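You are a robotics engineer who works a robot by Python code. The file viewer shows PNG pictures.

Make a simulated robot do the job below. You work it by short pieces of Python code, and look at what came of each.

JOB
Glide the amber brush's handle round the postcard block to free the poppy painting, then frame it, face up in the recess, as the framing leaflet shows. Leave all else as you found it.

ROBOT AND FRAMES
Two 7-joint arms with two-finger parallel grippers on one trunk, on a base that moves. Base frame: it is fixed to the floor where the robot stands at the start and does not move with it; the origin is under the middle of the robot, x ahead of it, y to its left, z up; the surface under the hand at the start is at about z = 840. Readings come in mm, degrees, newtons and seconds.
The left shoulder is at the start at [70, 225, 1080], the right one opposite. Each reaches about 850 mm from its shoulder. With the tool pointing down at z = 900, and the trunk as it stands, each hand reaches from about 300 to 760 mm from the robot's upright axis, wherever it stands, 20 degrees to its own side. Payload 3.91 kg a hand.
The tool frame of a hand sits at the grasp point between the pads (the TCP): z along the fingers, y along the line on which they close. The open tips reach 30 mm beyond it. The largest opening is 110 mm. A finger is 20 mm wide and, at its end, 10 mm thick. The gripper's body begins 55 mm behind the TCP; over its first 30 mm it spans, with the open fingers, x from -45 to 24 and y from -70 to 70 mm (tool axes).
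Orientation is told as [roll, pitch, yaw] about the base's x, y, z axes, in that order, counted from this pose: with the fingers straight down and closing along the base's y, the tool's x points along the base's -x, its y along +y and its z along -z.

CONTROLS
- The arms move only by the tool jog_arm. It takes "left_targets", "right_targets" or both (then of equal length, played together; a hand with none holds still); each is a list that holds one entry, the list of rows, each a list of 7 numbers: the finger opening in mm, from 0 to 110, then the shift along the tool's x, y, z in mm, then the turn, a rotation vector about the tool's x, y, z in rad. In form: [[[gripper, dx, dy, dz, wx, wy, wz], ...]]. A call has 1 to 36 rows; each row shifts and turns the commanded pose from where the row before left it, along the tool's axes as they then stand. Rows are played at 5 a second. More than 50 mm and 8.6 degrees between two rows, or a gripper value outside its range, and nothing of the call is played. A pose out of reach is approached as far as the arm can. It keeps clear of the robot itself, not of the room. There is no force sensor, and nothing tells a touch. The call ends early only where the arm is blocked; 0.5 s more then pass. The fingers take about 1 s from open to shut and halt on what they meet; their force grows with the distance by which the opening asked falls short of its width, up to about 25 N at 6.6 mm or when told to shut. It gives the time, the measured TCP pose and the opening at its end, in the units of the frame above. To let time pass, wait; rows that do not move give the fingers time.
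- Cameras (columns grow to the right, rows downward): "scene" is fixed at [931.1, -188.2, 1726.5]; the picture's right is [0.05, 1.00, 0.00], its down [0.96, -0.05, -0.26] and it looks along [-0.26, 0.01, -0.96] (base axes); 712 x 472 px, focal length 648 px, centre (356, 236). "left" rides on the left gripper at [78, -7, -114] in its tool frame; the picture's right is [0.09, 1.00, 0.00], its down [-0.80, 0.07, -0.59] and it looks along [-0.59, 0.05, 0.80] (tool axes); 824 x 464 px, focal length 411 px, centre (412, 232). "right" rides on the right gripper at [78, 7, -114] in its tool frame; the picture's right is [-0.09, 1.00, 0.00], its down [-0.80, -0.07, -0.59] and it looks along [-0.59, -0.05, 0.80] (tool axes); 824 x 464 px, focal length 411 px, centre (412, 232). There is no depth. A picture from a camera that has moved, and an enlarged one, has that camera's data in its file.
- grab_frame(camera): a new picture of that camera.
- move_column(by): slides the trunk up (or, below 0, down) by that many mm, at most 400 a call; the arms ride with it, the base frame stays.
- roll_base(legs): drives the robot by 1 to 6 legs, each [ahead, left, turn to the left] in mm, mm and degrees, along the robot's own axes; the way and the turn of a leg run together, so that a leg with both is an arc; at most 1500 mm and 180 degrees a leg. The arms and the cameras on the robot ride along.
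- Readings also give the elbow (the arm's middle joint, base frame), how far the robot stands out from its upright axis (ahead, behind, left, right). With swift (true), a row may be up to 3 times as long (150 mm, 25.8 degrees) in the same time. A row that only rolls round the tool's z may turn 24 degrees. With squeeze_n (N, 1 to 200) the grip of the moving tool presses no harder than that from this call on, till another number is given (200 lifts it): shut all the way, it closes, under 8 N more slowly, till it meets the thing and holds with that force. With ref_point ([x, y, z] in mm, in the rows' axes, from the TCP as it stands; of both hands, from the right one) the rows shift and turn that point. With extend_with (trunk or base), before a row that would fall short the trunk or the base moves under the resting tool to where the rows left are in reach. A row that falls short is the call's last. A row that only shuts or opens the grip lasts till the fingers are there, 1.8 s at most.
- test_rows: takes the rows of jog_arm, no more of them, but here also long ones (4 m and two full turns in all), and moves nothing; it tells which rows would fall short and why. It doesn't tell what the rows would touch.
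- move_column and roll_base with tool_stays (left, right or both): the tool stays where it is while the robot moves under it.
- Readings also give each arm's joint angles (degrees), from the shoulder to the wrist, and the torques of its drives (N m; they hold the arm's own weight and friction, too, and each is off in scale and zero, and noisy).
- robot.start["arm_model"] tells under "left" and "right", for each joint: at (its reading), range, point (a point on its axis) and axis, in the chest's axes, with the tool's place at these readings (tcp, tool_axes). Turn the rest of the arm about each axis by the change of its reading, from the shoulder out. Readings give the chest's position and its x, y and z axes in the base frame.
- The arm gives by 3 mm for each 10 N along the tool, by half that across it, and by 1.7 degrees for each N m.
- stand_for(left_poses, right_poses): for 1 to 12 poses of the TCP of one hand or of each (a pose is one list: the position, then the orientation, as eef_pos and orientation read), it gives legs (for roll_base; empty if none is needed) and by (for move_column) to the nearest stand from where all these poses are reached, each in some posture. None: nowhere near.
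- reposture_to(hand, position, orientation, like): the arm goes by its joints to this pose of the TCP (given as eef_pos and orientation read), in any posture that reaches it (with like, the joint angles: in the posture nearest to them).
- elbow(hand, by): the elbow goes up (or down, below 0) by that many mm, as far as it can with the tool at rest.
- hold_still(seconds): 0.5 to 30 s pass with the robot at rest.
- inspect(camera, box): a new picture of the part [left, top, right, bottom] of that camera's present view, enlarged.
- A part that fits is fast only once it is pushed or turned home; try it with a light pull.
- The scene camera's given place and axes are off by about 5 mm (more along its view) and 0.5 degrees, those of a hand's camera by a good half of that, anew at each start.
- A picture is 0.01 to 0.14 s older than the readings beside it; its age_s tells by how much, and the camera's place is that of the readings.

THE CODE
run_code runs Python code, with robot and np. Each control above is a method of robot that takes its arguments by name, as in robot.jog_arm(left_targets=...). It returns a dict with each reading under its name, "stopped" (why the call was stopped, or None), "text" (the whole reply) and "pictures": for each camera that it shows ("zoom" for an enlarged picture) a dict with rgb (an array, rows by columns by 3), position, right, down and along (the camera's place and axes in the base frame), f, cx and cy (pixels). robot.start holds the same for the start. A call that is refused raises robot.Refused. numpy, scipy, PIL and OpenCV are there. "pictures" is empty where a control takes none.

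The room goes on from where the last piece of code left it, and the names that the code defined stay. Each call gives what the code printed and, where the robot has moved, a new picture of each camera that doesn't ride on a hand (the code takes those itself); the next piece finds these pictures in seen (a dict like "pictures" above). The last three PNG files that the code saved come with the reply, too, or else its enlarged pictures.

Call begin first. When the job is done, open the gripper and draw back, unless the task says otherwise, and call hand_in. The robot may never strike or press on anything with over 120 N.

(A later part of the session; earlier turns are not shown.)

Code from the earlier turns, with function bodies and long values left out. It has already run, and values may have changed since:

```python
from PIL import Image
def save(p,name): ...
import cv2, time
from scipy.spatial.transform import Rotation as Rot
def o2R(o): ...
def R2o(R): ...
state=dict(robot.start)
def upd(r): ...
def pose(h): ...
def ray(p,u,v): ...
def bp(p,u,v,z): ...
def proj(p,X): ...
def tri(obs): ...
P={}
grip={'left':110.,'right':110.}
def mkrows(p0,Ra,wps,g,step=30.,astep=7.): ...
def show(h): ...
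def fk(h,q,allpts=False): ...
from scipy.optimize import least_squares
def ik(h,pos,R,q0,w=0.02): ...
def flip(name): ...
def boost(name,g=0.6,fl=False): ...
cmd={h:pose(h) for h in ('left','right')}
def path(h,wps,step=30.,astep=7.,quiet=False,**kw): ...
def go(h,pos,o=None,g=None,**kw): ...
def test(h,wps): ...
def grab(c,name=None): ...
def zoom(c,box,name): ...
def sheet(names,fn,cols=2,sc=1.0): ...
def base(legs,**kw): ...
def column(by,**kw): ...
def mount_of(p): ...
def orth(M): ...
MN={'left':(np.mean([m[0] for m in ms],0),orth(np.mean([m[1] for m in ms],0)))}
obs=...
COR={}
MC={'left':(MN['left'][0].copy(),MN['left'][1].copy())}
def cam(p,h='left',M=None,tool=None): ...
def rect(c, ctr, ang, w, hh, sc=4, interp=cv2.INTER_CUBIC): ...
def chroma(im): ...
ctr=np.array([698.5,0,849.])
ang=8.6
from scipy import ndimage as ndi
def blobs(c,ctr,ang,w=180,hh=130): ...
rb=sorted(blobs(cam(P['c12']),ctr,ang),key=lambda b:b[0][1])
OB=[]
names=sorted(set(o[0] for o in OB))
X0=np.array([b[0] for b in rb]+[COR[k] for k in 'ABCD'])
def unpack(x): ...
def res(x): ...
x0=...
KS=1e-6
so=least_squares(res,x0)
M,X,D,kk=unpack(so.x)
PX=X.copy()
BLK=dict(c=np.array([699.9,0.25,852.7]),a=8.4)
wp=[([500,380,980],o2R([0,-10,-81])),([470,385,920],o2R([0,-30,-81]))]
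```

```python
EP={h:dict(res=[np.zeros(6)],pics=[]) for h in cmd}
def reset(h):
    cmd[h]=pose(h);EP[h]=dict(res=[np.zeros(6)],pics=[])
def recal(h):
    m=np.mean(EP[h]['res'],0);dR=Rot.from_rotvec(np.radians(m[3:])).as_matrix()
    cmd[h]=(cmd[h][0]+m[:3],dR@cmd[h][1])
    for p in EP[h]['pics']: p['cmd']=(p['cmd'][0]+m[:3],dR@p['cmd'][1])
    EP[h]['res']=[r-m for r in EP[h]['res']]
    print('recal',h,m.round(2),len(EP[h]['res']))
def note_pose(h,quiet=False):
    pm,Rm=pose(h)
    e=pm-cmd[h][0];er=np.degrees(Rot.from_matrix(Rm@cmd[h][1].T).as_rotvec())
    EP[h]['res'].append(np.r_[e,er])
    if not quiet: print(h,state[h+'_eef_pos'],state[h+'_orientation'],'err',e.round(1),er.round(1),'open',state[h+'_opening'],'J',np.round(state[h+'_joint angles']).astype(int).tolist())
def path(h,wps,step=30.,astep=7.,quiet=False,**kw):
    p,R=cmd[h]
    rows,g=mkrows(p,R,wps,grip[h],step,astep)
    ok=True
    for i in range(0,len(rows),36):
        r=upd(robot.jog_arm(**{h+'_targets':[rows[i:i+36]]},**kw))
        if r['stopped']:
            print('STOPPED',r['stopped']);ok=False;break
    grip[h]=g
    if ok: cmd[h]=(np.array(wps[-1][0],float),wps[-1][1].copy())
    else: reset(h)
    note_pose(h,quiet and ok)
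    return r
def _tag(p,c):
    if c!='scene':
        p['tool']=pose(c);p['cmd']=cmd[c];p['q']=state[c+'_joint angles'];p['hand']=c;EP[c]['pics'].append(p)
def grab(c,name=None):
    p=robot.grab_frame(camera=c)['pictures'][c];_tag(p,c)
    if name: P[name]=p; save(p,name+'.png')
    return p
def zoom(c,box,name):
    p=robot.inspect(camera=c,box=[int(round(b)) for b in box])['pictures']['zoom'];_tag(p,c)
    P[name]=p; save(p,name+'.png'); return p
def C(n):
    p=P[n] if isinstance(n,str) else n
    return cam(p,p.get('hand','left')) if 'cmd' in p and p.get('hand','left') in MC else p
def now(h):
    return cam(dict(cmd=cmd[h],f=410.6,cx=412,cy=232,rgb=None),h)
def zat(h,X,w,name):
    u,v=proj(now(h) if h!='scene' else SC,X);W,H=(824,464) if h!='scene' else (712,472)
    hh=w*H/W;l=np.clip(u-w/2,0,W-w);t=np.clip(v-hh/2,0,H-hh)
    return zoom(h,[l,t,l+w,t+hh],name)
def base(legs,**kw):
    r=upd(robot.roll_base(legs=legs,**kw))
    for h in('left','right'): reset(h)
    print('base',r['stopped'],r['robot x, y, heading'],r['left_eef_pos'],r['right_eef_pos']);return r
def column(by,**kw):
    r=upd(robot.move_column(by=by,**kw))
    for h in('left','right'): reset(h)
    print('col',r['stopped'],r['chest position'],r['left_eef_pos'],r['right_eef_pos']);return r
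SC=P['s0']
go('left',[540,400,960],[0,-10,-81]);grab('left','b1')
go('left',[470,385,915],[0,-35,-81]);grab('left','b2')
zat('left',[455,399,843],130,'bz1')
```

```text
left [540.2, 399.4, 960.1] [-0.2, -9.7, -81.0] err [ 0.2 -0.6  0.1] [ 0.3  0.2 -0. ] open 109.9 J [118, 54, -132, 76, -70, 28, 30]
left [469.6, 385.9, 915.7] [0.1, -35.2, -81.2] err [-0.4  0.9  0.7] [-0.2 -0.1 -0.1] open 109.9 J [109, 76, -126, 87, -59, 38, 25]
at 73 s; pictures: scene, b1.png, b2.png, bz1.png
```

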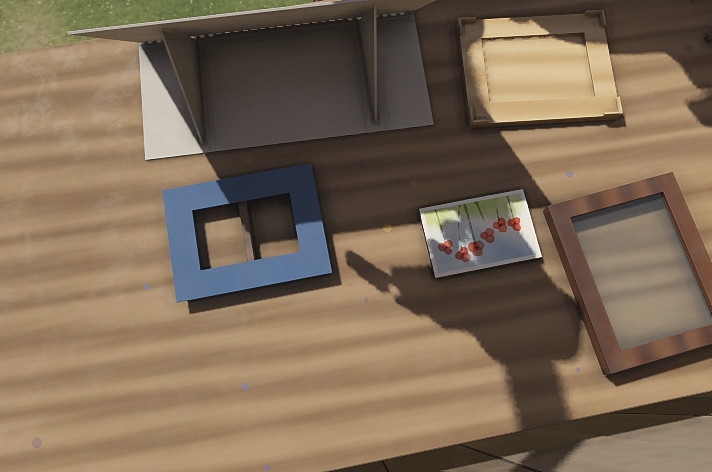

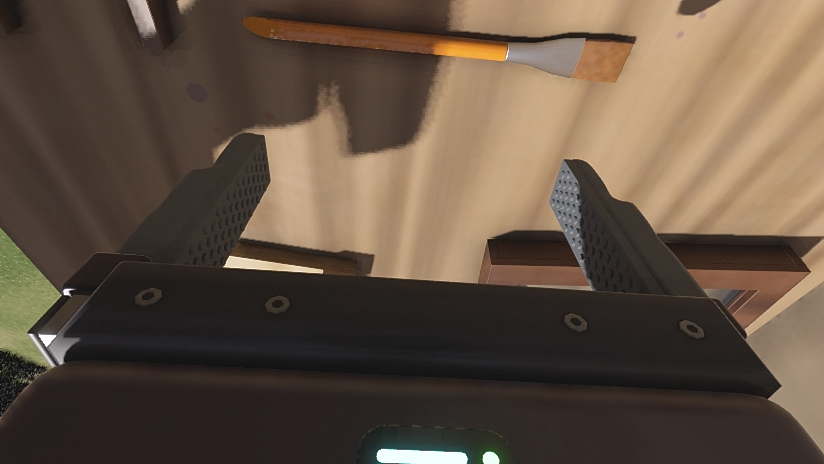

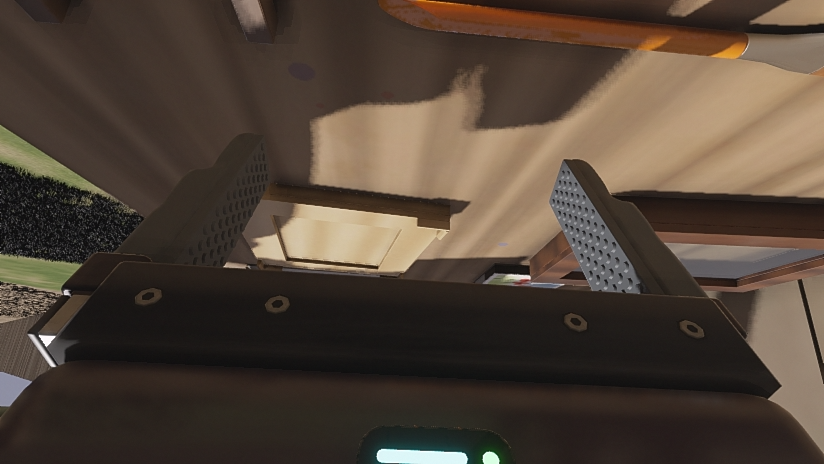

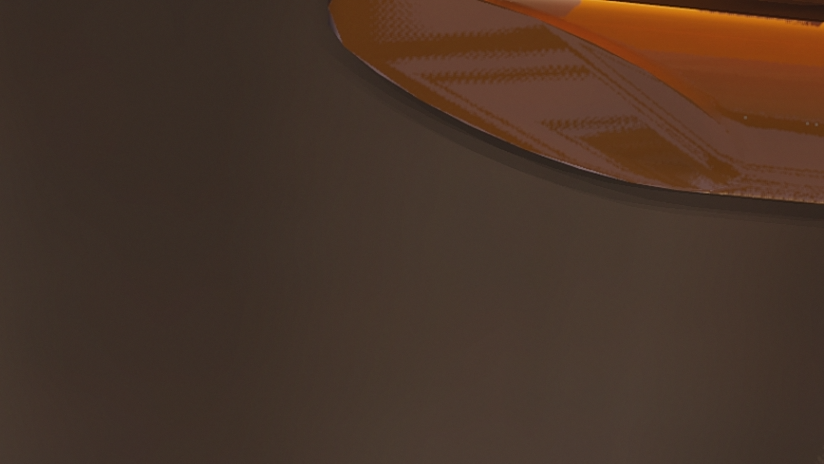

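```python
go('left',[470,425,890],[0,-45,-81]);grab('left','b3')
zat('left',[458,400,843],130,'bz1');boost('bz1',0.7,True)
```

```text
left [469.1, 424.8, 890.8] [0.3, -45.1, -81.4] err [-0.9 -0.2  0.8] [-0.1 -0.2 -0.2] open 109.9 J [101, 73, -127, 73, -52, 54, 17]
at 74 s; pictures: scene, b3.png, bz1.png
```

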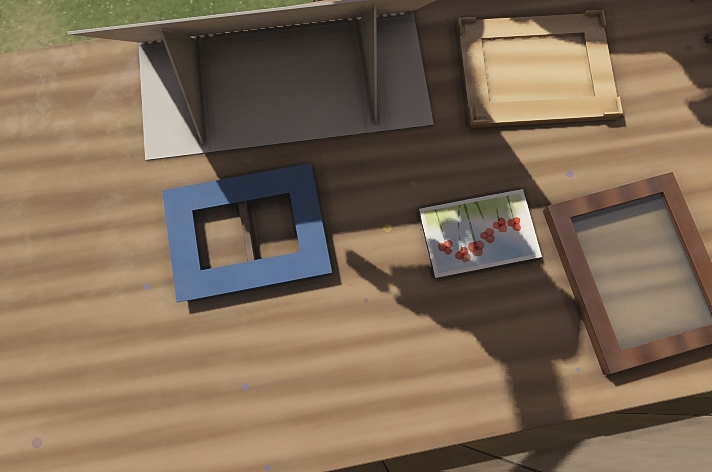

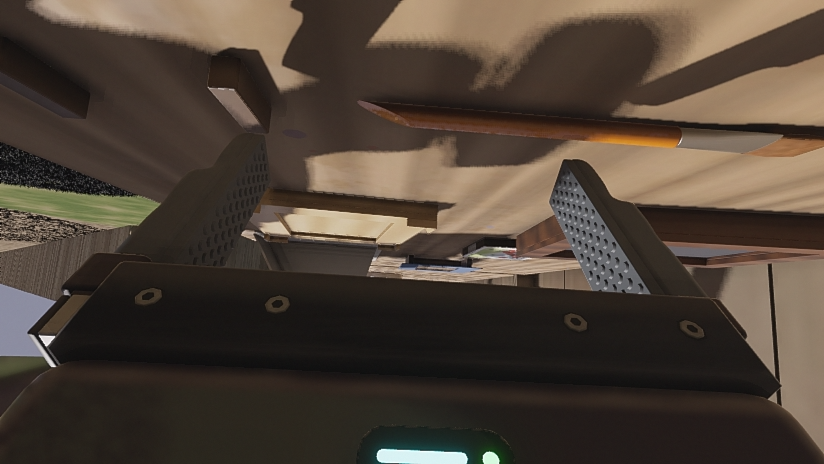

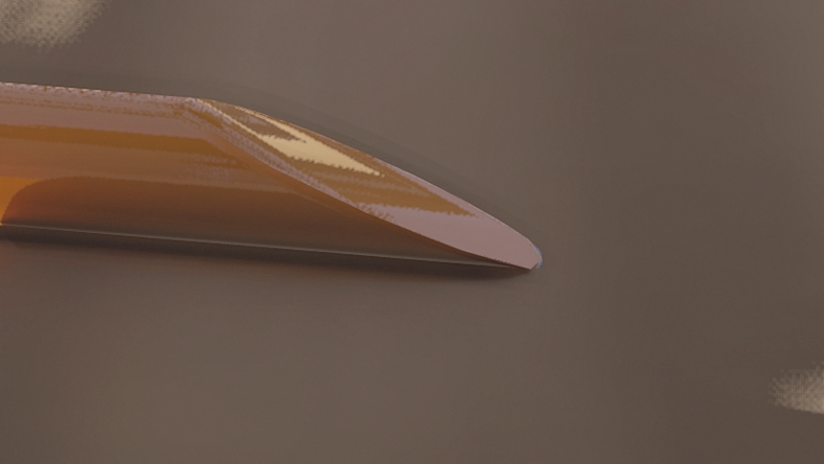

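```python
recal('left')
b1,b2,b3=C('b1'),C('b2'),C('b3')
bz=C('bz1')
print('tip',tri([(b1,243.5,22),(bz,824-542,464-262)]),tri([(b1,243.5,22),(b3,358.5,102)]))
print('ferrule',tri([(b1,507,52),(b2,746,46),(b3,681,138)]))
print('bevel top',tri([(C('b3'),412,127),(b1,276,35)]))
print('hair corners',bp(b1,635,43,843),bp(b1,616,82,843))
print('frame corner top',tri([(b1,487,258),(b2,616,225)]),'bottom',bp(b1,488,240,840))
print('rest',tri([(b1,140,39),(b2,248,39),(b3,268,132)]))
im,ok,_=rect(b1,[540,413,844.5],9+90,260,80);Image.fromarray(im).save('t.png')
```

```text
recal left [-0.27  0.02  0.4   0.   -0.02 -0.09] 4
tip (array([450.23844113, 394.99154244, 840.01887084]), [[-1.4, 0.2], [10.2, -3.4]]) (array([450.57813208, 395.27445861, 840.50002415]), [[-1.1, 0.1], [1.2, -0.4]])
ferrule (array([583.9802852 , 415.41717417, 844.99750082]), [[1.4, -0.7], [-0.9, -0.7], [-1.4, 0.9]])
bevel top (array([470.80639513, 398.01925237, 850.02447845]), [[-3.7, 1.3], [3.2, -0.8]])
hair corners [644.84961383 434.01376959 843.        ] [647.65841454 413.3622494  843.        ]
frame corner top (array([620.65988545, 289.91568712, 870.46796482]), [[3.7, -3.2], [-4.9, 2.9]]) bottom [628.67089862 273.29294079 840.        ]
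rest (array([410.16038584, 382.84698668, 856.25692448]), [[6.9, 0.6], [7.1, -1.8], [-12.6, 4.0]])
at 74 s; pictures: t.png
```

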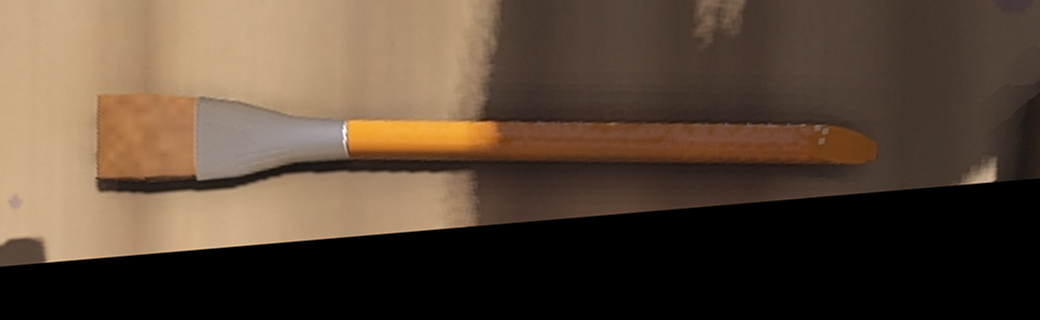

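```python
def crop(n,box,sc,name,g=0.7):
    a=P[n]['rgb'][box[1]:box[3],box[0]:box[2]]
    a=(255*(a/255.)**g).astype(np.uint8)
    a=cv2.resize(a,None,fx=sc,fy=sc,interpolation=cv2.INTER_CUBIC);Image.fromarray(a).save(name)
ims=[]
for n in ('c0','c9','c4','c6'):
    c=C(n);u,v=proj(c,[665,95,858]);u=int(np.clip(u,60,764));v=int(np.clip(v,60,404));print(n,u-60,v-60)
    a=c['rgb'][v-60:v+60,u-60:u+60];a=(255*(a/255.)**0.7).astype(np.uint8);ims.append(cv2.resize(a,None,fx=4,fy=4,interpolation=cv2.INTER_CUBIC))
Image.fromarray(np.vstack([np.hstack(ims[:2]),np.hstack(ims[2:])])).save('t.png')
```

```text
c0 540 17
c9 494 0
c4 178 56
c6 368 180
at 74 s; pictures: t.png
```

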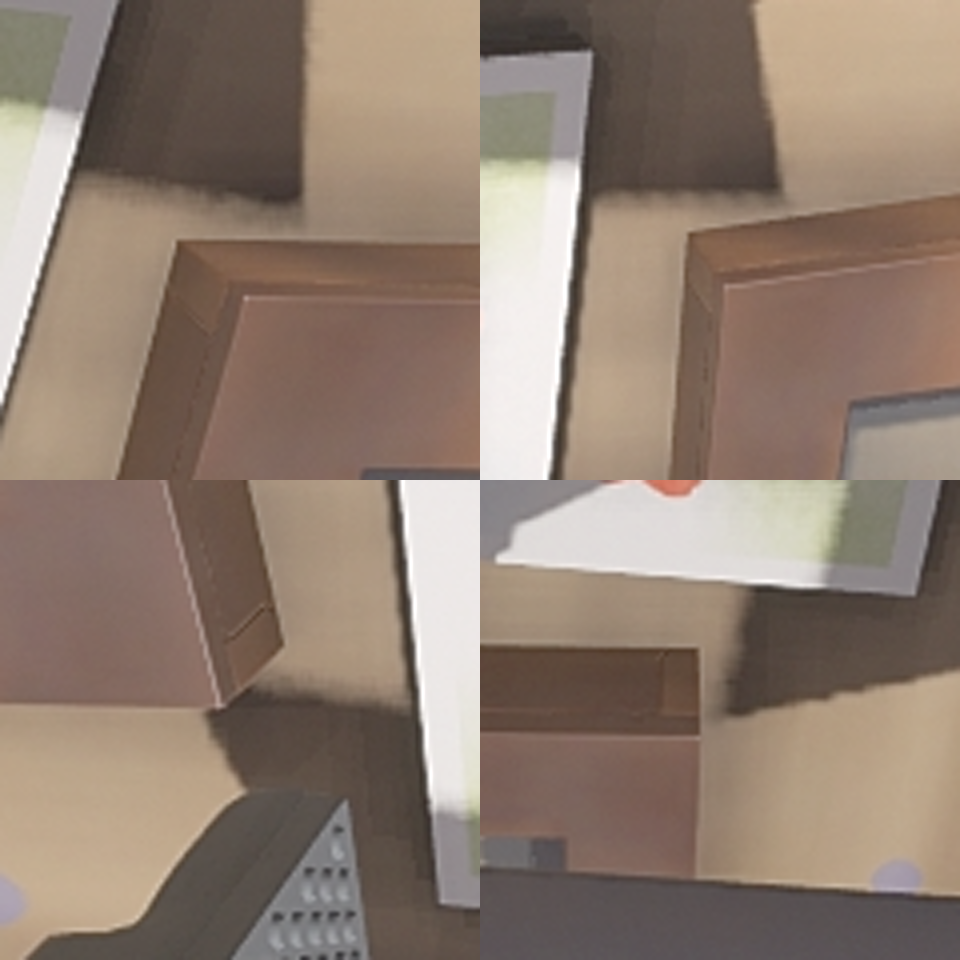

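```python
print('top',tri([(C('c0'),540+244/4,17+296/4),(C('c9'),494+(724-480)/4,286/4),(C('c4'),178+220/4,56+(707-480)/4),(C('c6'),368+(699-480)/4,180+(736-480)/4)]))
print('bot',tri([(C('c0'),540+178/4,17+240/4),(C('c9'),494+(689-480)/4,233/4),(C('c4'),178+284/4,56+(645-480)/4),(C('c6'),368+(699-480)/4,180+(648-480)/4)]))
BT=np.array([450.5,395.3,840.4]);bd=np.array([np.cos(np.radians(8.6)),np.sin(np.radians(8.6)),0])
G=BT+55*bd
wp=[([480,410,940],o2R([0,-10,-100])),([G[0],G[1],930],o2R([0,0,-171.4])),([G[0],G[1],871],o2R([0,0,-171.4]))]
test('left',wp)
```

```text
top (array([669.86908781,  94.96763977, 864.9615639 ]), [[-0.7, -0.3], [0.1, -0.5], [0.8, -0.3], [-0.5, 1.2]])
bot (array([669.79915262,  94.69501563, 839.50795039]), [[-0.7, -0.7], [-0.4, -0.5], [0.2, -0.1], [-0.9, 1.2]])
every row is in reach
at 74 s; pictures: scene
```

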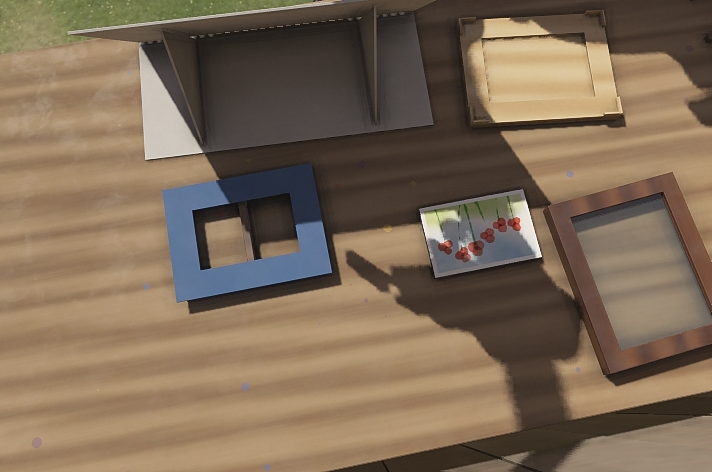

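```python
path('left',[([480,410,940],o2R([0,-10,-100])),([G[0],G[1],930],o2R([0,0,-171.4]),40),([G[0],G[1],895],o2R([0,0,-171.4]),40)])
grab('left','b4');zoom('left',[270,20,560,260],'bz2')
def mark(n,pts,name='m.png',g=0.7,col=(0,255,0)):
    c=C(n);a=(255*(c['rgb']/255.)**g).astype(np.uint8).copy()
    for X in pts:
        u,v=proj(c,X)
        cv2.drawMarker(a,(int(round(u-.5)),int(round(v-.5))),col,cv2.MARKER_CROSS,9,1)
    Image.fromarray(a).save(name)
t,R=cmd['left']
mark('bz2',[BT,G+[0,0,9.5],BT+22*bd+[0,0,9.5]]+[t+R@np.array([x,y,30]) for x in(-10,10) for y in(-20,20)],'bz2.png')
```

```text
left [504.4, 404.3, 896.0] [-0.1, -0.2, -171.2] err [-0.5  0.8  1. ] [0.1 0.2 0.2] open 40.1 J [109, 58, -128, 85, -69, 12, -55]
at 79 s; pictures: scene, b4.png, bz2.png
```

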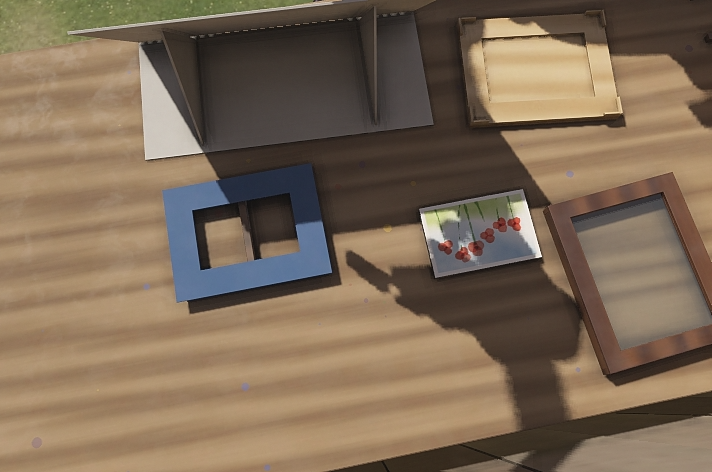

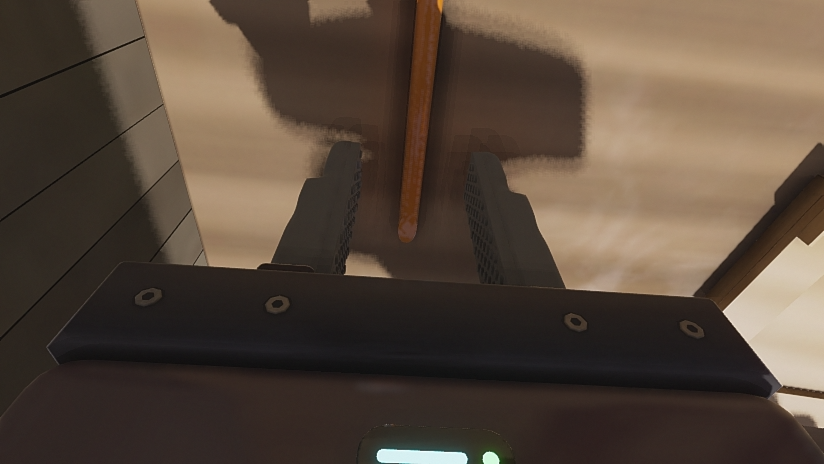

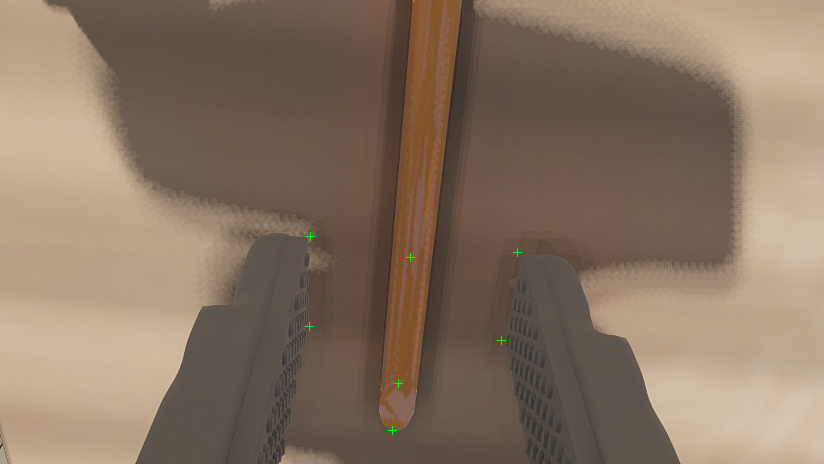

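```python
recal('left')
Rg=o2R([0,0,-171.4]);G2=G+Rg[:,1]*0.8;G2[2]=870.8
path('left',[([G2[0],G2[1],880],Rg,26),(G2,Rg,26,5)])
grab('left','b5')
go('left',G2,g=0)
r=upd(robot.hold_still(seconds=0.5));print(r['left_opening'])
grab('left','b6');zoom('left',[330,110,490,290],'bz3');boost('bz3',0.7)
```

```text
recal left [-0.1   0.16  0.2   0.01  0.04  0.04] 5
left [507.6, 403.0, 870.1] [0.0, -0.2, -171.2] err [ 2.6  0.3 -0.7] [-0.   0.2  0.2] open 26.0 J [104, 57, -126, 83, -67, 10, -56]
left [507.4, 402.7, 870.1] [0.0, 0.2, -171.2] err [ 2.4 -0.  -0.7] [ 0.  -0.2  0.2] open 7.4 J [104, 58, -126, 84, -67, 10, -56]
7.3
at 81 s; pictures: scene, b5.png, b6.png, bz3.png
```

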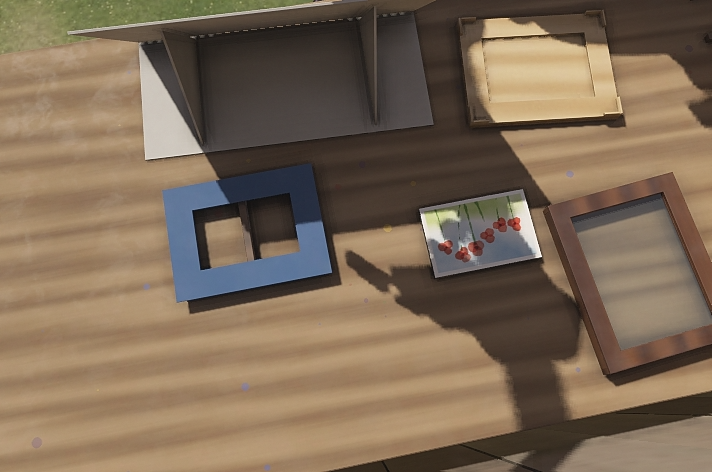

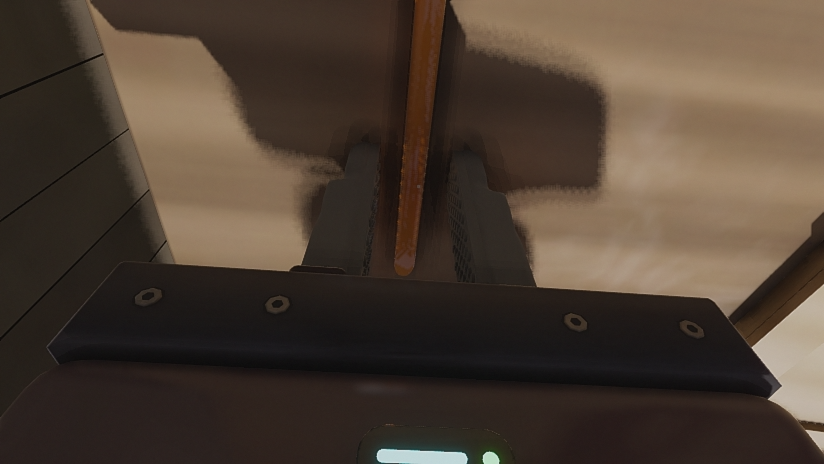

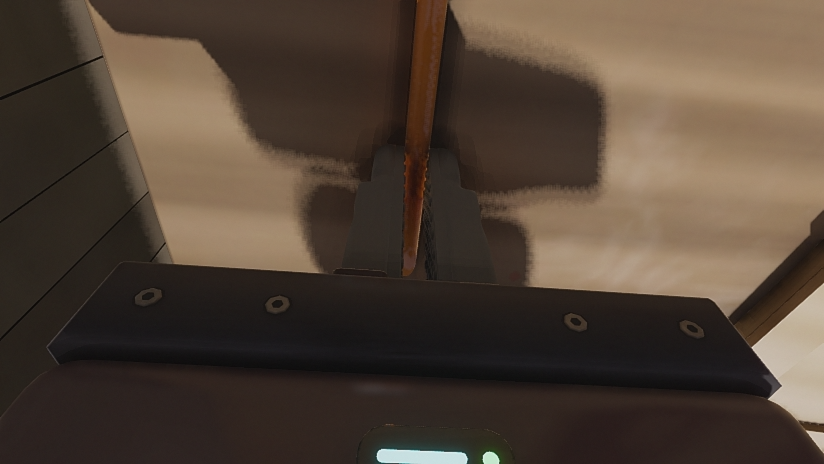

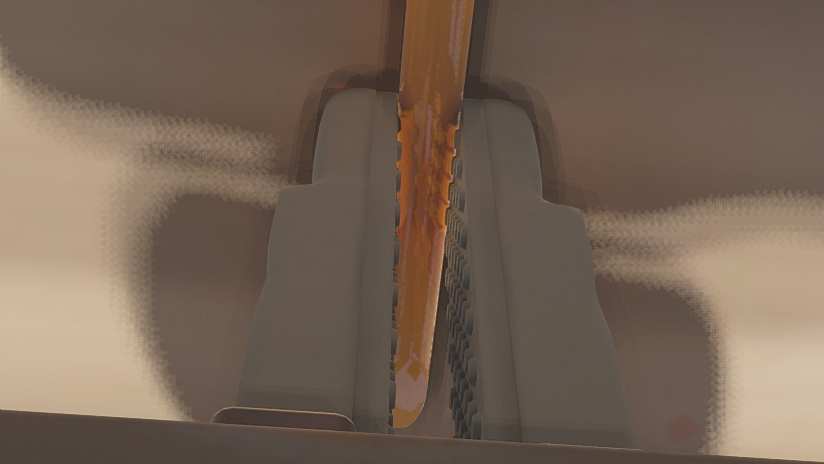

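```python
BRUSH_HOME=(G2.copy(),Rg.copy())
path('left',[(G2+[0,0,15],Rg,0,5),(G2+[0,-30,110],Rg,0)])
zoom('left',[330,110,490,290],'bz4');boost('bz4',0.7)
path('left',[([500,280,990],o2R([0,0,-90])),([480,230,990],o2R([0,0,-20]))])
base([[170,0,0]])
print(state['right_elbow'])
views=[([700,-30,1000],[0,-5,45]),([700,0,970],[0,0,45]),([700,0,970],[0,0,98]),([700,0,970],[0,0,150]),([700,-30,930],[0,-25,98]),([680,-100,910],[0,-45,98])]
test('right',[([720,-200,1130],o2R([0,-5,20]))]+[(p,o2R(o)) for p,o in views])
```

```text
left [503.9, 371.8, 979.1] [-0.2, 0.2, -171.3] err [-1.1 -0.9 -1.7] [ 0.2 -0.2  0.1] open 7.3 J [120, 56, -126, 90, -80, 16, -51]
left [479.9, 229.6, 990.2] [0.1, 0.1, -20.2] err [-0.1 -0.4  0.2] [ 0.1  0.1 -0.2] open 7.3 J [121, 45, -122, 105, -76, 18, 126]
base None [166.8, 0.1, -0.1] [650.2, 227.8, 989.4] [659.7, -340.8, 1218.9]
[328.7, -415.4, 1424.2]
every row is in reach
at 91 s; pictures: scene, bz4.png
```

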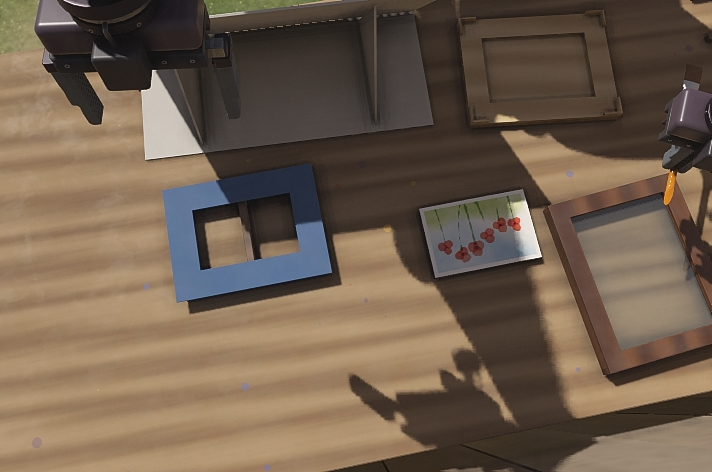

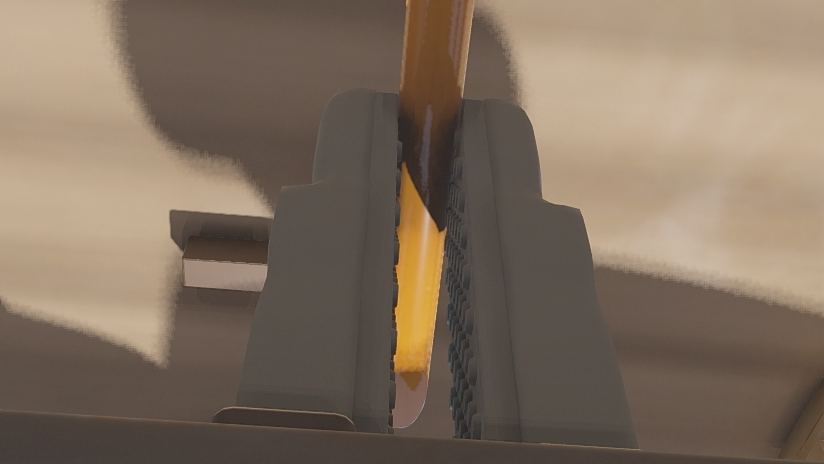

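```python
_a,_b=np.meshgrid(np.linspace(0,1,45),np.linspace(0,1,32))
_c=[np.array(x,float) for x in([373,-490,840],[335,-62,840],[521,-478,1107],[486,-50,1107])]
LEAF=((_c[0]*(1-_a[...,None])+_c[1]*_a[...,None])*(1-_b[...,None])+(_c[2]*(1-_a[...,None])+_c[3]*_a[...,None])*_b[...,None]).reshape(-1,3)
def spheres(h,q,op=None,tool=None):
    p,R,pts,axs=fk(h,q,True);S=[]
    if tool is not None: p,R=tool
    op=grip[h] if op is None else op
    for t in np.linspace(0,1,7): S.append((*(pts[1]*(1-t)+pts[3]*t),60))
    for t in np.linspace(0,1,9): S.append((*(pts[3]*(1-t)+pts[4]*t),50))
    for s_ in(-20,20): S.append((*(pts[4]+axs[4]*s_),50))
    for s_ in(-20,20): S.append((*(pts[5]+axs[5]*s_),52))
    for x,y,z,r in [(0,0,-140,45),(-10,-35,-95,40),(-10,35,-95,40),(-10,0,-95,40),(-10,-45,-72,32),(-10,45,-72,32),(85,0,-122,28),(50,0,-140,20)]: S.append((*(p+R@np.array([x,y,z])),r))
    for sg in(-1,1):
        for z,r,dy in[(20,11,5),(0,13,8),(-20,14,10),(-40,15,11)]: S.append((*(p+R@np.array([0,sg*(op/2+dy),z])),r))
    return np.array(S)
def clr_leaf(S):
    d=np.linalg.norm(S[:,None,:3]-LEAF[None],axis=2).min(1)-S[:,3];return round(d.min()),int(d.argmin())
def clr_pair(S,T):
    d=np.linalg.norm(S[:,None,:3]-T[None,:,:3],axis=2)-S[:,3:4]-T[None,:,3];return round(d.min()),tuple(int(i) for i in np.unravel_index(d.argmin(),d.shape))
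def other(h): return 'left' if h=='right' else 'right'
def clr():
    S={h:spheres(h,state[h+'_joint angles']) for h in cmd}
    print('clear: leaf L',clr_leaf(S['left']),'R',clr_leaf(S['right']),'pair',clr_pair(S['left'],S['right']))
def pred(h,wps,qo=None,n=3,verbose=True):
    q=np.array(state[h+'_joint angles']);p,R=cmd[h]
    T=spheres(other(h),state[other(h)+'_joint angles'] if qo is None else qo)
    for wp in wps:
        p1=np.array(wp[0],float);rv=Rot.from_matrix(R.T@wp[1]).as_rotvec();cl=[];cp=[]
        for i in range(1,n+1):
            q,e=ik(h,p+(p1-p)*i/n,R@Rot.from_rotvec(rv*i/n).as_matrix(),q)
            S=spheres(h,q,wp[2] if len(wp)>2 else None);cl.append(clr_leaf(S));cp.append(clr_pair(S,T))
        p,R=p1,wp[1]
        if verbose: print(p1.round(),R2o(R).round(),'err %.1f'%e,q.round().astype(int).tolist(),'leaf',min(cl),'pair',min(cp))
    return q
clr()
q=pred('right',[([720,-200,1130],o2R([0,-5,20]))]+[(p,o2R(o)) for p,o in views])
```

```text
clear: leaf L (250, 21) R (162, 28) pair (330, (0, 0))
[ 720. -200. 1130.] [ 0. -5. 20.] err 0.0 [140, 25, -135, 86, -69, 42, 123] leaf (160, 26) pair (286, (35, 18))
[ 700.  -30. 1000.] [ 0. -5. 45.] err 0.0 [123, 9, -128, 87, -54, 31, 125] leaf (114, 26) pair (118, (25, 24))
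[700.   0. 970.] [ 0.  0. 45.] err 0.0 [118, -1, -129, 78, -56, 35, 125] leaf (118, 26) pair (85, (22, 24))
[700.   0. 970.] [ 0.  0. 98.] err 0.0 [125, -5, -139, 81, -41, 41, 81] leaf (135, 16) pair (90, (22, 24))
[700.   0. 970.] [  0.   0. 150.] err 0.0 [129, -9, -147, 83, -28, 44, 38] leaf (129, 16) pair (91, (21, 24))
[700. -30. 930.] [  0. -25.  98.] err 0.0 [114, 19, -136, 88, -27, 34, 73] leaf (109, 11) pair (122, (21, 24))
[ 680. -100.  910.] [ -0. -45.  98.] err 0.0 [107, 39, -138, 92, -13, 41, 62] leaf (45, 11) pair (216, (22, 24))
at 91 s; pictures: none, as the robot has not moved
```

```python
go('left',[650,280,990],quiet=True)
go('right',[720,-200,1130],[0,-5,20]);clr()
views=[([690,-30,1020],[0,-5,20]),([700,0,970],[0,0,45]),([700,0,970],[0,0,98]),([700,0,970],[0,0,150]),([700,0,970],[0,0,190]),([700,0,950],[0,12,98]),([700,-30,930],[0,-25,98]),([700,-70,910],[0,-38,98])]
for i,(p,o) in enumerate(views):
    r=go('right',p,o);clr()
    if r['stopped']:break
    grab('right','d%d'%i)
sheet(['d%d'%j for j in range(i+1)],'cs.png',2,0.6)
```

```text
right [718.0, -199.7, 1132.4] [-0.2, -5.0, 19.7] err [-2.   0.3  2.4] [-0.2 -0.1 -0.3] open 110.0 J [140, 26, -135, 87, -70, 42, 123]
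clear: leaf L (294, 21) R (158, 26) pair (330, (0, 0))
right [688.7, -29.4, 1020.7] [-0.2, -5.0, 19.7] err [-1.3  0.6  0.7] [-0.2 -0.1 -0.3] open 110.0 J [124, 11, -122, 90, -62, 28, 149]
clear: leaf L (294, 21) R (83, 26) pair (159, (24, 35))
right [699.8, -0.2, 971.5] [-0.3, 0.2, 44.8] err [-0.2 -0.2  1.5] [-0.4 -0.1 -0.2] open 110.0 J [120, -1, -130, 79, -56, 36, 126]
clear: leaf L (295, 21) R (121, 26) pair (136, (24, 22))
right [699.7, 0.0, 971.1] [-0.1, 0.3, 98.0] err [-0.3  0.   1.1] [-0.3 -0.1  0. ] open 110.0 J [119, -1, -129, 80, -56, 35, 73]
clear: leaf L (296, 21) R (143, 16) pair (146, (18, 19))
right [699.5, 0.0, 971.1] [0.3, 0.2, 150.2] err [-0.5  0.   1.1] [-0.4 -0.   0.2] open 110.0 J [121, -2, -132, 80, -53, 37, 22]
clear: leaf L (296, 21) R (141, 16) pair (139, (24, 21))
right [699.7, -1.5, 969.1] [0.2, 0.1, -170.0] err [-0.3 -1.5 -0.9] [-0.2 -0.1 -0. ] open 110.0 J [120, -1, -130, 80, -55, 36, -19]
clear: leaf L (296, 21) R (142, 16) pair (135, (24, 24))
right [698.8, 0.7, 950.0] [0.1, 12.1, 97.8] err [-1.2  0.7  0. ] [-0.1  0.1 -0.2] open 110.0 J [111, -8, -124, 68, -75, 28, 64]
clear: leaf L (294, 21) R (118, 4) pair (97, (17, 16))
right [698.6, -30.5, 931.0] [0.1, -24.9, 97.7] err [-1.4 -0.5  1. ] [-0.1  0.1 -0.3] open 110.0 J [102, 26, -114, 86, -50, 26, 59]
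clear: leaf L (295, 21) R (86, 5) pair (234, (24, 22))
right [698.5, -70.3, 910.9] [0.1, -38.1, 97.6] err [-1.5 -0.3  0.9] [ 0.1  0.1 -0.3] open 110.0 J [95, 38, -113, 86, -42, 32, 51]
clear: leaf L (295, 21) R (44, 9) pair (296, (24, 25))
at 111 s; pictures: scene, d6.png, d7.png, cs.png
```

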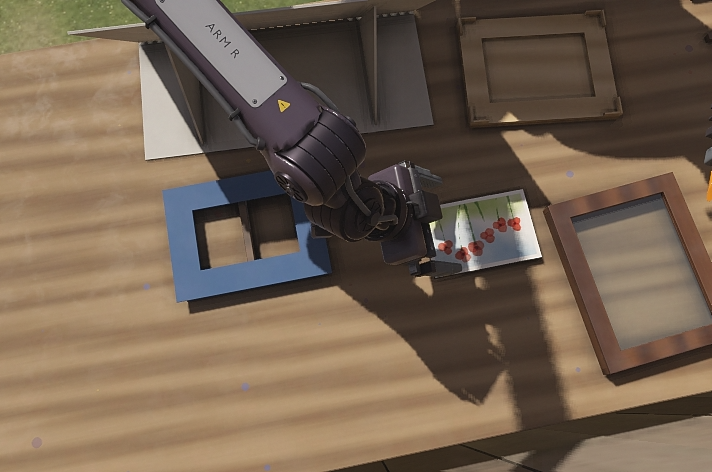

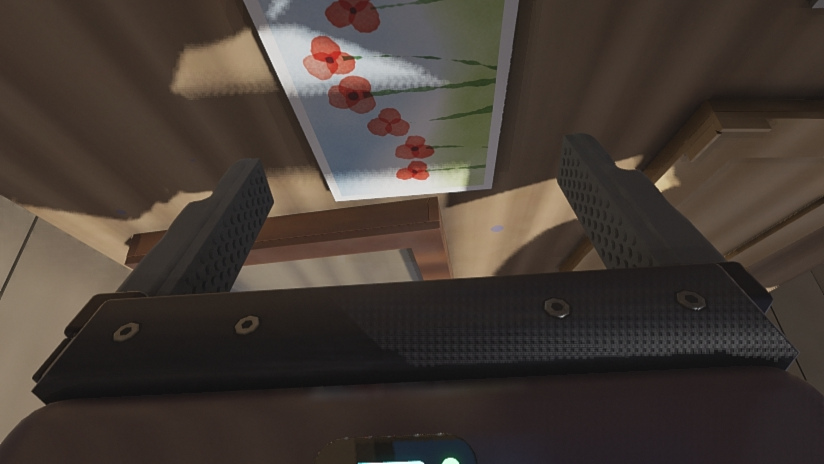

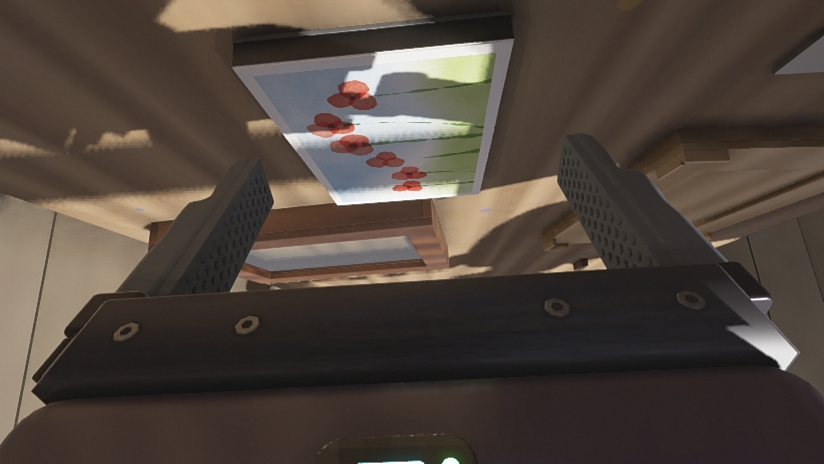

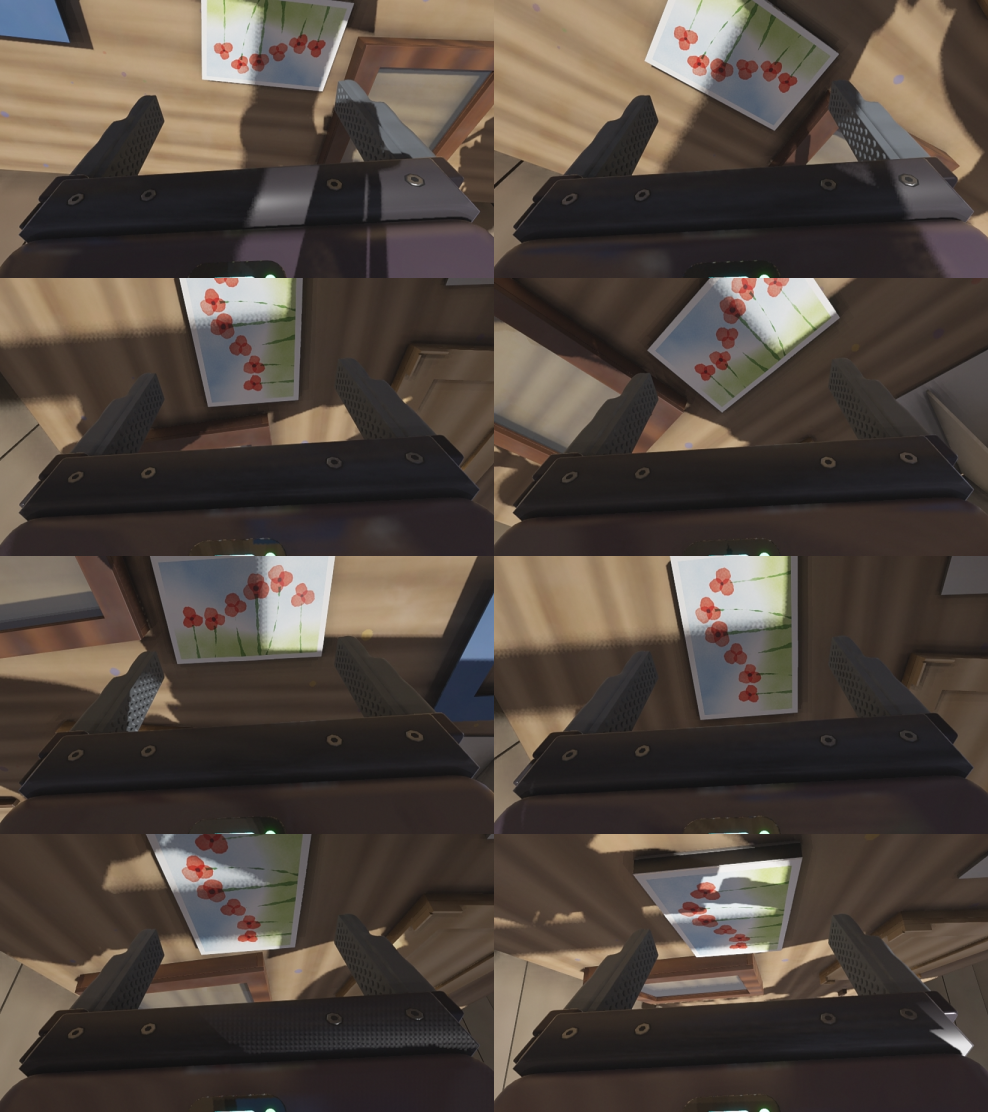

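```python
recal('right')
nm=['d%d'%i for i in range(8)]
ms=[mount_of(P[n]) for n in nm]
MN['right']=(np.array([78.3,7,-113.9]),orth(np.mean([m[1] for m in ms],0)));print(np.mean([m[0] for m in ms],0))
MC['right']=MN['right']
def poppy_obs(n,c0=None,a0=None,tol=10,PP=None):
    c=C(n);c0=BLK['c'] if c0 is None else c0;a0=BLK['a'] if a0 is None else a0
    PP=blk2w(PL[:6]) if PP is None else PP
    out=[]
    for X,a in blobs(c,c0,a0):
        d=np.linalg.norm(PP-X,axis=1);j=int(np.argmin(d))
        if d[j]<tol and abs(a/PA[j]-1)<0.17: out.append((n,j,proj(c,X)))
    return out
def Rz(a): return Rot.from_euler('z',a,degrees=True).as_matrix()
PL=(PX-BLK['c'])@Rz(BLK['a']);PL[:,2]=0
PA=[b[1]*0.915 for b in rb]
def blk2w(L,B=None):
    B=BLK if B is None else B
    return np.array(L,float)@Rz(B['a']).T+B['c']
print(PL.round(1))
for it in range(2):
    OR=sum([poppy_obs(n) for n in nm],[])
    OR+=[('d7',6,np.array([514.,39.5])),('d7',9,np.array([233.5,67.5])),('d7',8,np.array([339.,205.5])),('d7',7,np.array([480,193.5])),('d6',8,np.array([336.5,201.5])),('d6',7,np.array([492,188.5]))]
    def res2(x):
        M=(MN['right'][0]+x[:3],MN['right'][1]@Rot.from_rotvec(np.radians(x[3:6])).as_matrix());D=x[9:].reshape(-1,6);r=[]
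        cs={n:cam(P[n],M=M,tool=(P[n]['cmd'][0]+D[i,:3]+x[6:9],Rot.from_rotvec(np.radians(D[i,3:])).as_matrix()@P[n]['cmd'][1])) for i,n in enumerate(nm)}
        for n,j,uv in OR: r+=list((proj(cs[n],PX[j])-uv)/(0.3 if j<6 else .8))
        return np.r_[r,x[:3]/3,x[3:6]/0.3,x[6:9]/0.5,(D[:,:3]/0.3).ravel(),(D[:,3:]/0.1).ravel()]
    so2=least_squares(res2,np.zeros(9+6*len(nm)));x=so2.x
    MC['right']=(MN['right'][0]+x[:3],MN['right'][1]@Rot.from_rotvec(np.radians(x[3:6])).as_matrix())
    print(len(OR),so2.cost,x[:9].round(2))
print(x[9:].reshape(-1,6).round(2))
```

```text
recal right [-0.87 -0.09  0.78 -0.17 -0.03 -0.15] 10
[  77.44427002    6.8193165  -113.80940635]
[[ 10.9 -51.2   0. ]
 [ 26.3 -30.6   0. ]
 [ 20.1 -10.5   0. ]
 [  6.2   9.8   0. ]
 [ -4.9  30.3   0. ]
 [ -2.9  50.2   0. ]
 [-49.7 -74.8   0. ]
 [-49.6  74.2   0. ]
 [ 49.5  74.3   0. ]
 [ 49.7 -73.6   0. ]]
48 181.88174397737282 [-5.4  -0.51  3.4   0.22  0.19 -0.41  0.09 -0.37 -0.47]
43 29.80481863229229 [-4.77 -0.05  4.29  0.04  0.04 -0.22 -0.01 -0.34 -0.24]
[[-0.12 -0.13 -0.07 -0.03  0.05 -0.06]
 [ 0.08  0.    0.13 -0.   -0.02  0.01]
 [ 0.19 -0.07 -0.08 -0.04 -0.05  0.04]
 [ 0.08  0.01 -0.08 -0.01 -0.02  0.06]
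 [-0.01 -0.17 -0.1  -0.04  0.    0.04]
 [-0.14  0.26  0.1   0.05  0.03 -0.03]
 [-0.27 -0.11 -0.15 -0.03  0.05 -0.02]
 [ 0.18  0.08  0.18  0.05 -0.02 -0.03]]
at 111 s; pictures: none, as the robot has not moved
```

```python
t,R=P['d7']['cmd'];print(proj(C('d7'),[t+R@np.array([10,y,30]) for y in(-55,55)]))
go('right',[700,-140,940],[0,-38,90])
r=column(70,tool_stays='both');clr();print(state['right_elbow'],state['left_elbow'])
TIP=np.array([-56.5,0.,30.3])
def bpose(tipw,yaw,al=8.):
    R=o2R([0,al,yaw]);return np.array(tipw,float)-R@TIP,R
q=pred('right',[([655,-160,915],o2R([0,-42,78]))])
q=pred('left',[([600,100,960],o2R([0,8,0])),bpose(blk2w([-62,0,6]),8.4)],qo=q)
test('left',[([600,100,960],o2R([0,8,0])),bpose(blk2w([-62,0,6]),8.4)])
```

```text
[[261.45566724 157.10682106]
 [560.95800562 133.5679464 ]]
right [699.2, -139.8, 940.7] [0.2, -38.1, 89.9] err [-0.8  0.2  0.7] [0.1 0.2 0. ] open 110.0 J [101, 49, -115, 92, -43, 32, 53]
col None [172.3, 0.8, 1275.4] [649.4, 281.9, 989.1] [698.8, -141.0, 940.1]
clear: leaf L (296, 21) R (71, 11) pair (330, (0, 0))
[454.6, -430.8, 1274.8] [426.3, 444.5, 1351.6]
[ 655. -160.  915.] [  0. -42.  78.] err 0.0 [86, 59, -116, 100, -28, 19, 55] leaf (11, 13) pair (330, (0, 0))
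[600. 100. 960.] [0. 8. 0.] err 0.0 [103, 26, -116, 101, -70, 15, 163] leaf (130, 26) pair (188, (24, 32))
[587. -16. 897.] [0. 8. 8.] err 0.0 [81, 9, -100, 82, -79, 0, 172] leaf (45, 26) pair (59, (24, 32))
every row is in reach
at 113 s; pictures: scene
```

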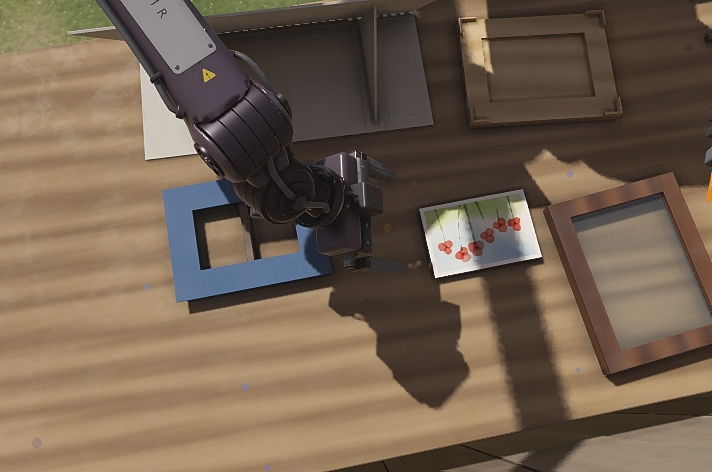

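```python
BLK0=dict(c=BLK['c'].copy(),a=BLK['a'])
Rb=o2R([0,0,98.4]);g=blk2w([0,-45,0])
path('right',[([g[0],g[1],950],Rb),([g[0],g[1],900],Rb)]);clr()
grab('right','e0')
def fitblk(n,B=None,free_z=False):
    B=dict(BLK if B is None else B)
    for it in range(2):
        ob=poppy_obs(n,B['c'],B['a'],tol=10,PP=blk2w(PL[:6],B));c=C(n)
        if len(ob)<2: print('few poppies',len(ob));return None
        Q=np.array([bp(c,*o[2],B['c'][2]) for o in ob])[:,:2];L=PL[[o[1] for o in ob],:2]
        zq=(Q-Q.mean(0))@[1,1j];zl=(L-L.mean(0))@[1,1j];k=(zq*zl.conj()).sum()/(zl*zl.conj()).sum()
        a=np.degrees(np.angle(k));cc=Q.mean(0)-Rz(a)[:2,:2]@L.mean(0)
        B=dict(c=np.r_[cc,B['c'][2]],a=a)
    print(n,'n',len(ob),B['c'].round(2),'a %.2f scale %.4f'%(a,abs(k)));return B
fitblk('e0')
t,R=cmd['right']
mark('e0',[blk2w([x,y,0]) for x in(-50,50) for y in(-74,-55,-35,0,74)]+[t+R@np.array([x,y,30+17]) for x in(-10,10) for y in(-55,55)],'e0.png')
```

```text
right [707.3, -43.6, 900.3] [-0.1, 0.1, 98.4] err [0.8 0.7 0.3] [-0.1 -0.1  0. ] open 110.0 J [96, 6, -124, 72, -60, 15, 59]
clear: leaf L (296, 21) R (120, 10) pair (187, (21, 19))
e0 n 3 [ 6.9879e+02 -6.4000e-01  8.5270e+02] a 8.33 scale 1.0005
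at 115 s; pictures: scene, e0.png
```

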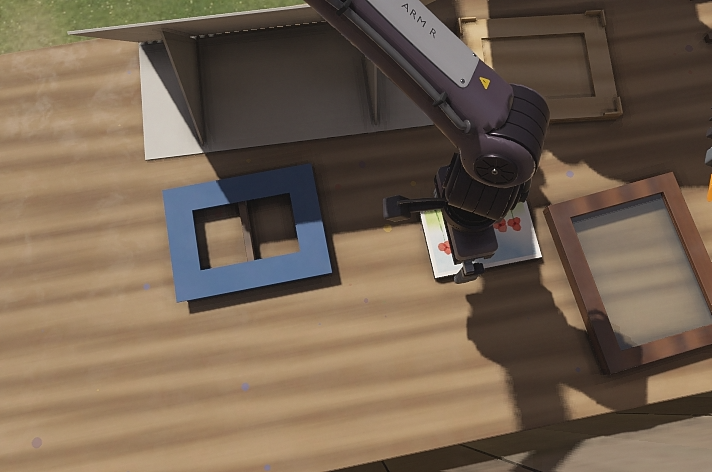

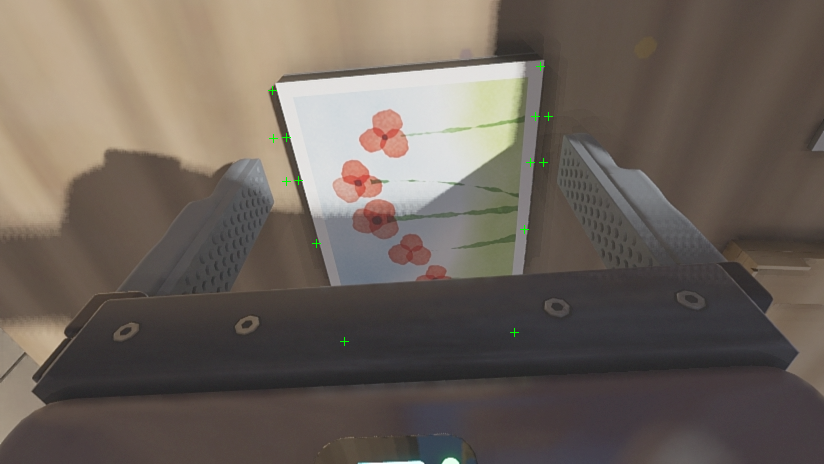

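```python
def edges(n,B,show=None):
    im,ok,X=rect(C(n),B['c'],B['a'],170,120,sc=6)
    f=im.astype(np.float32);bl=(f[...,2]+3)/(f[...,0]+3)  # paper is neutral, the table is warm
    lum=np.log(f.sum(-1)+20)
    out={}
    for k,(sl,ax,sg) in dict(R=((slice(120,600),slice(30,100)),0,1),L=((slice(120,600),slice(920,990)),0,-1),N=((slice(30,95),slice(120,280)),1,1),F=((slice(625,690),slice(200,800)),1,-1)).items():
        if ok[sl].mean()<0.98: continue
        pr=np.median(np.log(f[...,2][sl]+10),axis=ax);gr=ndi.gaussian_filter1d(pr,1.5,order=1)*sg;i=gr.argmax()
        s0=sl[1].start if ax==0 else sl[0].start
        out[k]=round((s0+i+.5)/6-(85 if ax==0 else 60),2)
    if show: Image.fromarray(im).save(show)
    return out
for n in ['c0','c1','c4','c8','c9','c11','c12','d0','d1','d4','d7','e0']:
    B=fitblk(n);print('   ',edges(n,B))
```

```text
c0 n 6 [700.18   0.87 852.7 ] a 8.47 scale 1.0026
    {'R': np.float64(-75.58), 'L': np.float64(74.75), 'F': np.float64(49.92)}
c1 n 6 [7.0002e+02 8.0000e-02 8.5270e+02] a 8.35 scale 1.0027
    {'R': np.float64(-75.58), 'N': np.float64(-50.42), 'F': np.float64(49.75)}
c4 n 6 [6.9956e+02 3.1000e-01 8.5270e+02] a 8.28 scale 1.0004
    {'R': np.float64(-75.42), 'L': np.float64(74.75), 'N': np.float64(-50.08)}
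c8 n 6 [6.9935e+02 8.2000e-01 8.5270e+02] a 8.35 scale 0.9994
    {'R': np.float64(-75.58), 'N': np.float64(-50.42), 'F': np.float64(50.08)}
c9 n 6 [7.0022e+02 3.6000e-01 8.5270e+02] a 8.44 scale 1.0014
    {'R': np.float64(-75.75), 'L': np.float64(75.08), 'N': np.float64(-50.58), 'F': np.float64(49.75)}
c11 n 6 [6.9951e+02 1.4000e-01 8.5270e+02] a 8.55 scale 0.9955
    {'R': np.float64(-75.08), 'N': np.float64(-50.08), 'F': np.float64(49.25)}
c12 n 6 [700.76   0.87 852.7 ] a 8.54 scale 1.0029
    {'R': np.float64(-75.58), 'L': np.float64(74.92), 'N': np.float64(-50.58), 'F': np.float64(49.58)}
d0 n 5 [700.29   0.89 852.7 ] a 8.57 scale 1.0016
    {'L': np.float64(74.75), 'F': np.float64(49.92)}
d1 n 5 [6.9982e+02 6.2000e-01 8.5270e+02] a 8.36 scale 1.0000
    {'L': np.float64(74.58), 'F': np.float64(49.92)}
d4 n 4 [699.74   0.91 852.7 ] a 8.21 scale 1.0046
    {'R': np.float64(-75.58), 'L': np.float64(74.92), 'N': np.float64(-50.25)}
d7 n 6 [6.9971e+02 5.5000e-01 8.5270e+02] a 8.42 scale 0.9931
    {'R': np.float64(-75.58), 'L': np.float64(75.75), 'N': np.float64(-49.92), 'F': np.float64(49.92)}
e0 n 3 [ 6.9879e+02 -6.4000e-01  8.5270e+02] a 8.33 scale 1.0005
    {'R': np.float64(-75.75), 'L': np.float64(74.92), 'N': np.float64(-50.08), 'F': np.float64(49.92)}
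at 115 s; pictures: none, as the robot has not moved
```

```python
PL[:6]+=np.array([0.25,0.4,0]);PL[6:]=[[-50,-75,0],[-50,75,0],[50,75,0],[50,-75,0]]
BLK=dict(c=blk2w([-0.25,-0.4,0]),a=8.4);BLK0=dict(c=BLK['c'].copy(),a=8.4)
B=fitblk('e0')
g=blk2w([0,-45,0],B)
path('right',[([g[0],g[1],873],Rb,110,8)])
go('right',[g[0],g[1],873],g=0,squeeze_n=8)
r=upd(robot.hold_still(seconds=0.5));print(r['right_opening'])
grab('right','e1')
```

```text
e0 n 3 [698.6   -1.07 852.7 ] a 8.33 scale 1.0001
right [707.2, -43.8, 872.8] [-0.1, 0.0, 98.4] err [ 2.1  1.8 -0.2] [ 0.  -0.1 -0. ] open 110.0 J [93, 6, -125, 69, -58, 14, 58]
right [707.3, -43.4, 873.3] [0.1, 0.1, 98.4] err [2.2 2.2 0.3] [-0.1  0.1 -0. ] open 100.1 J [93, 5, -125, 69, -58, 14, 58]
100.1
at 119 s; pictures: scene, e1.png
```

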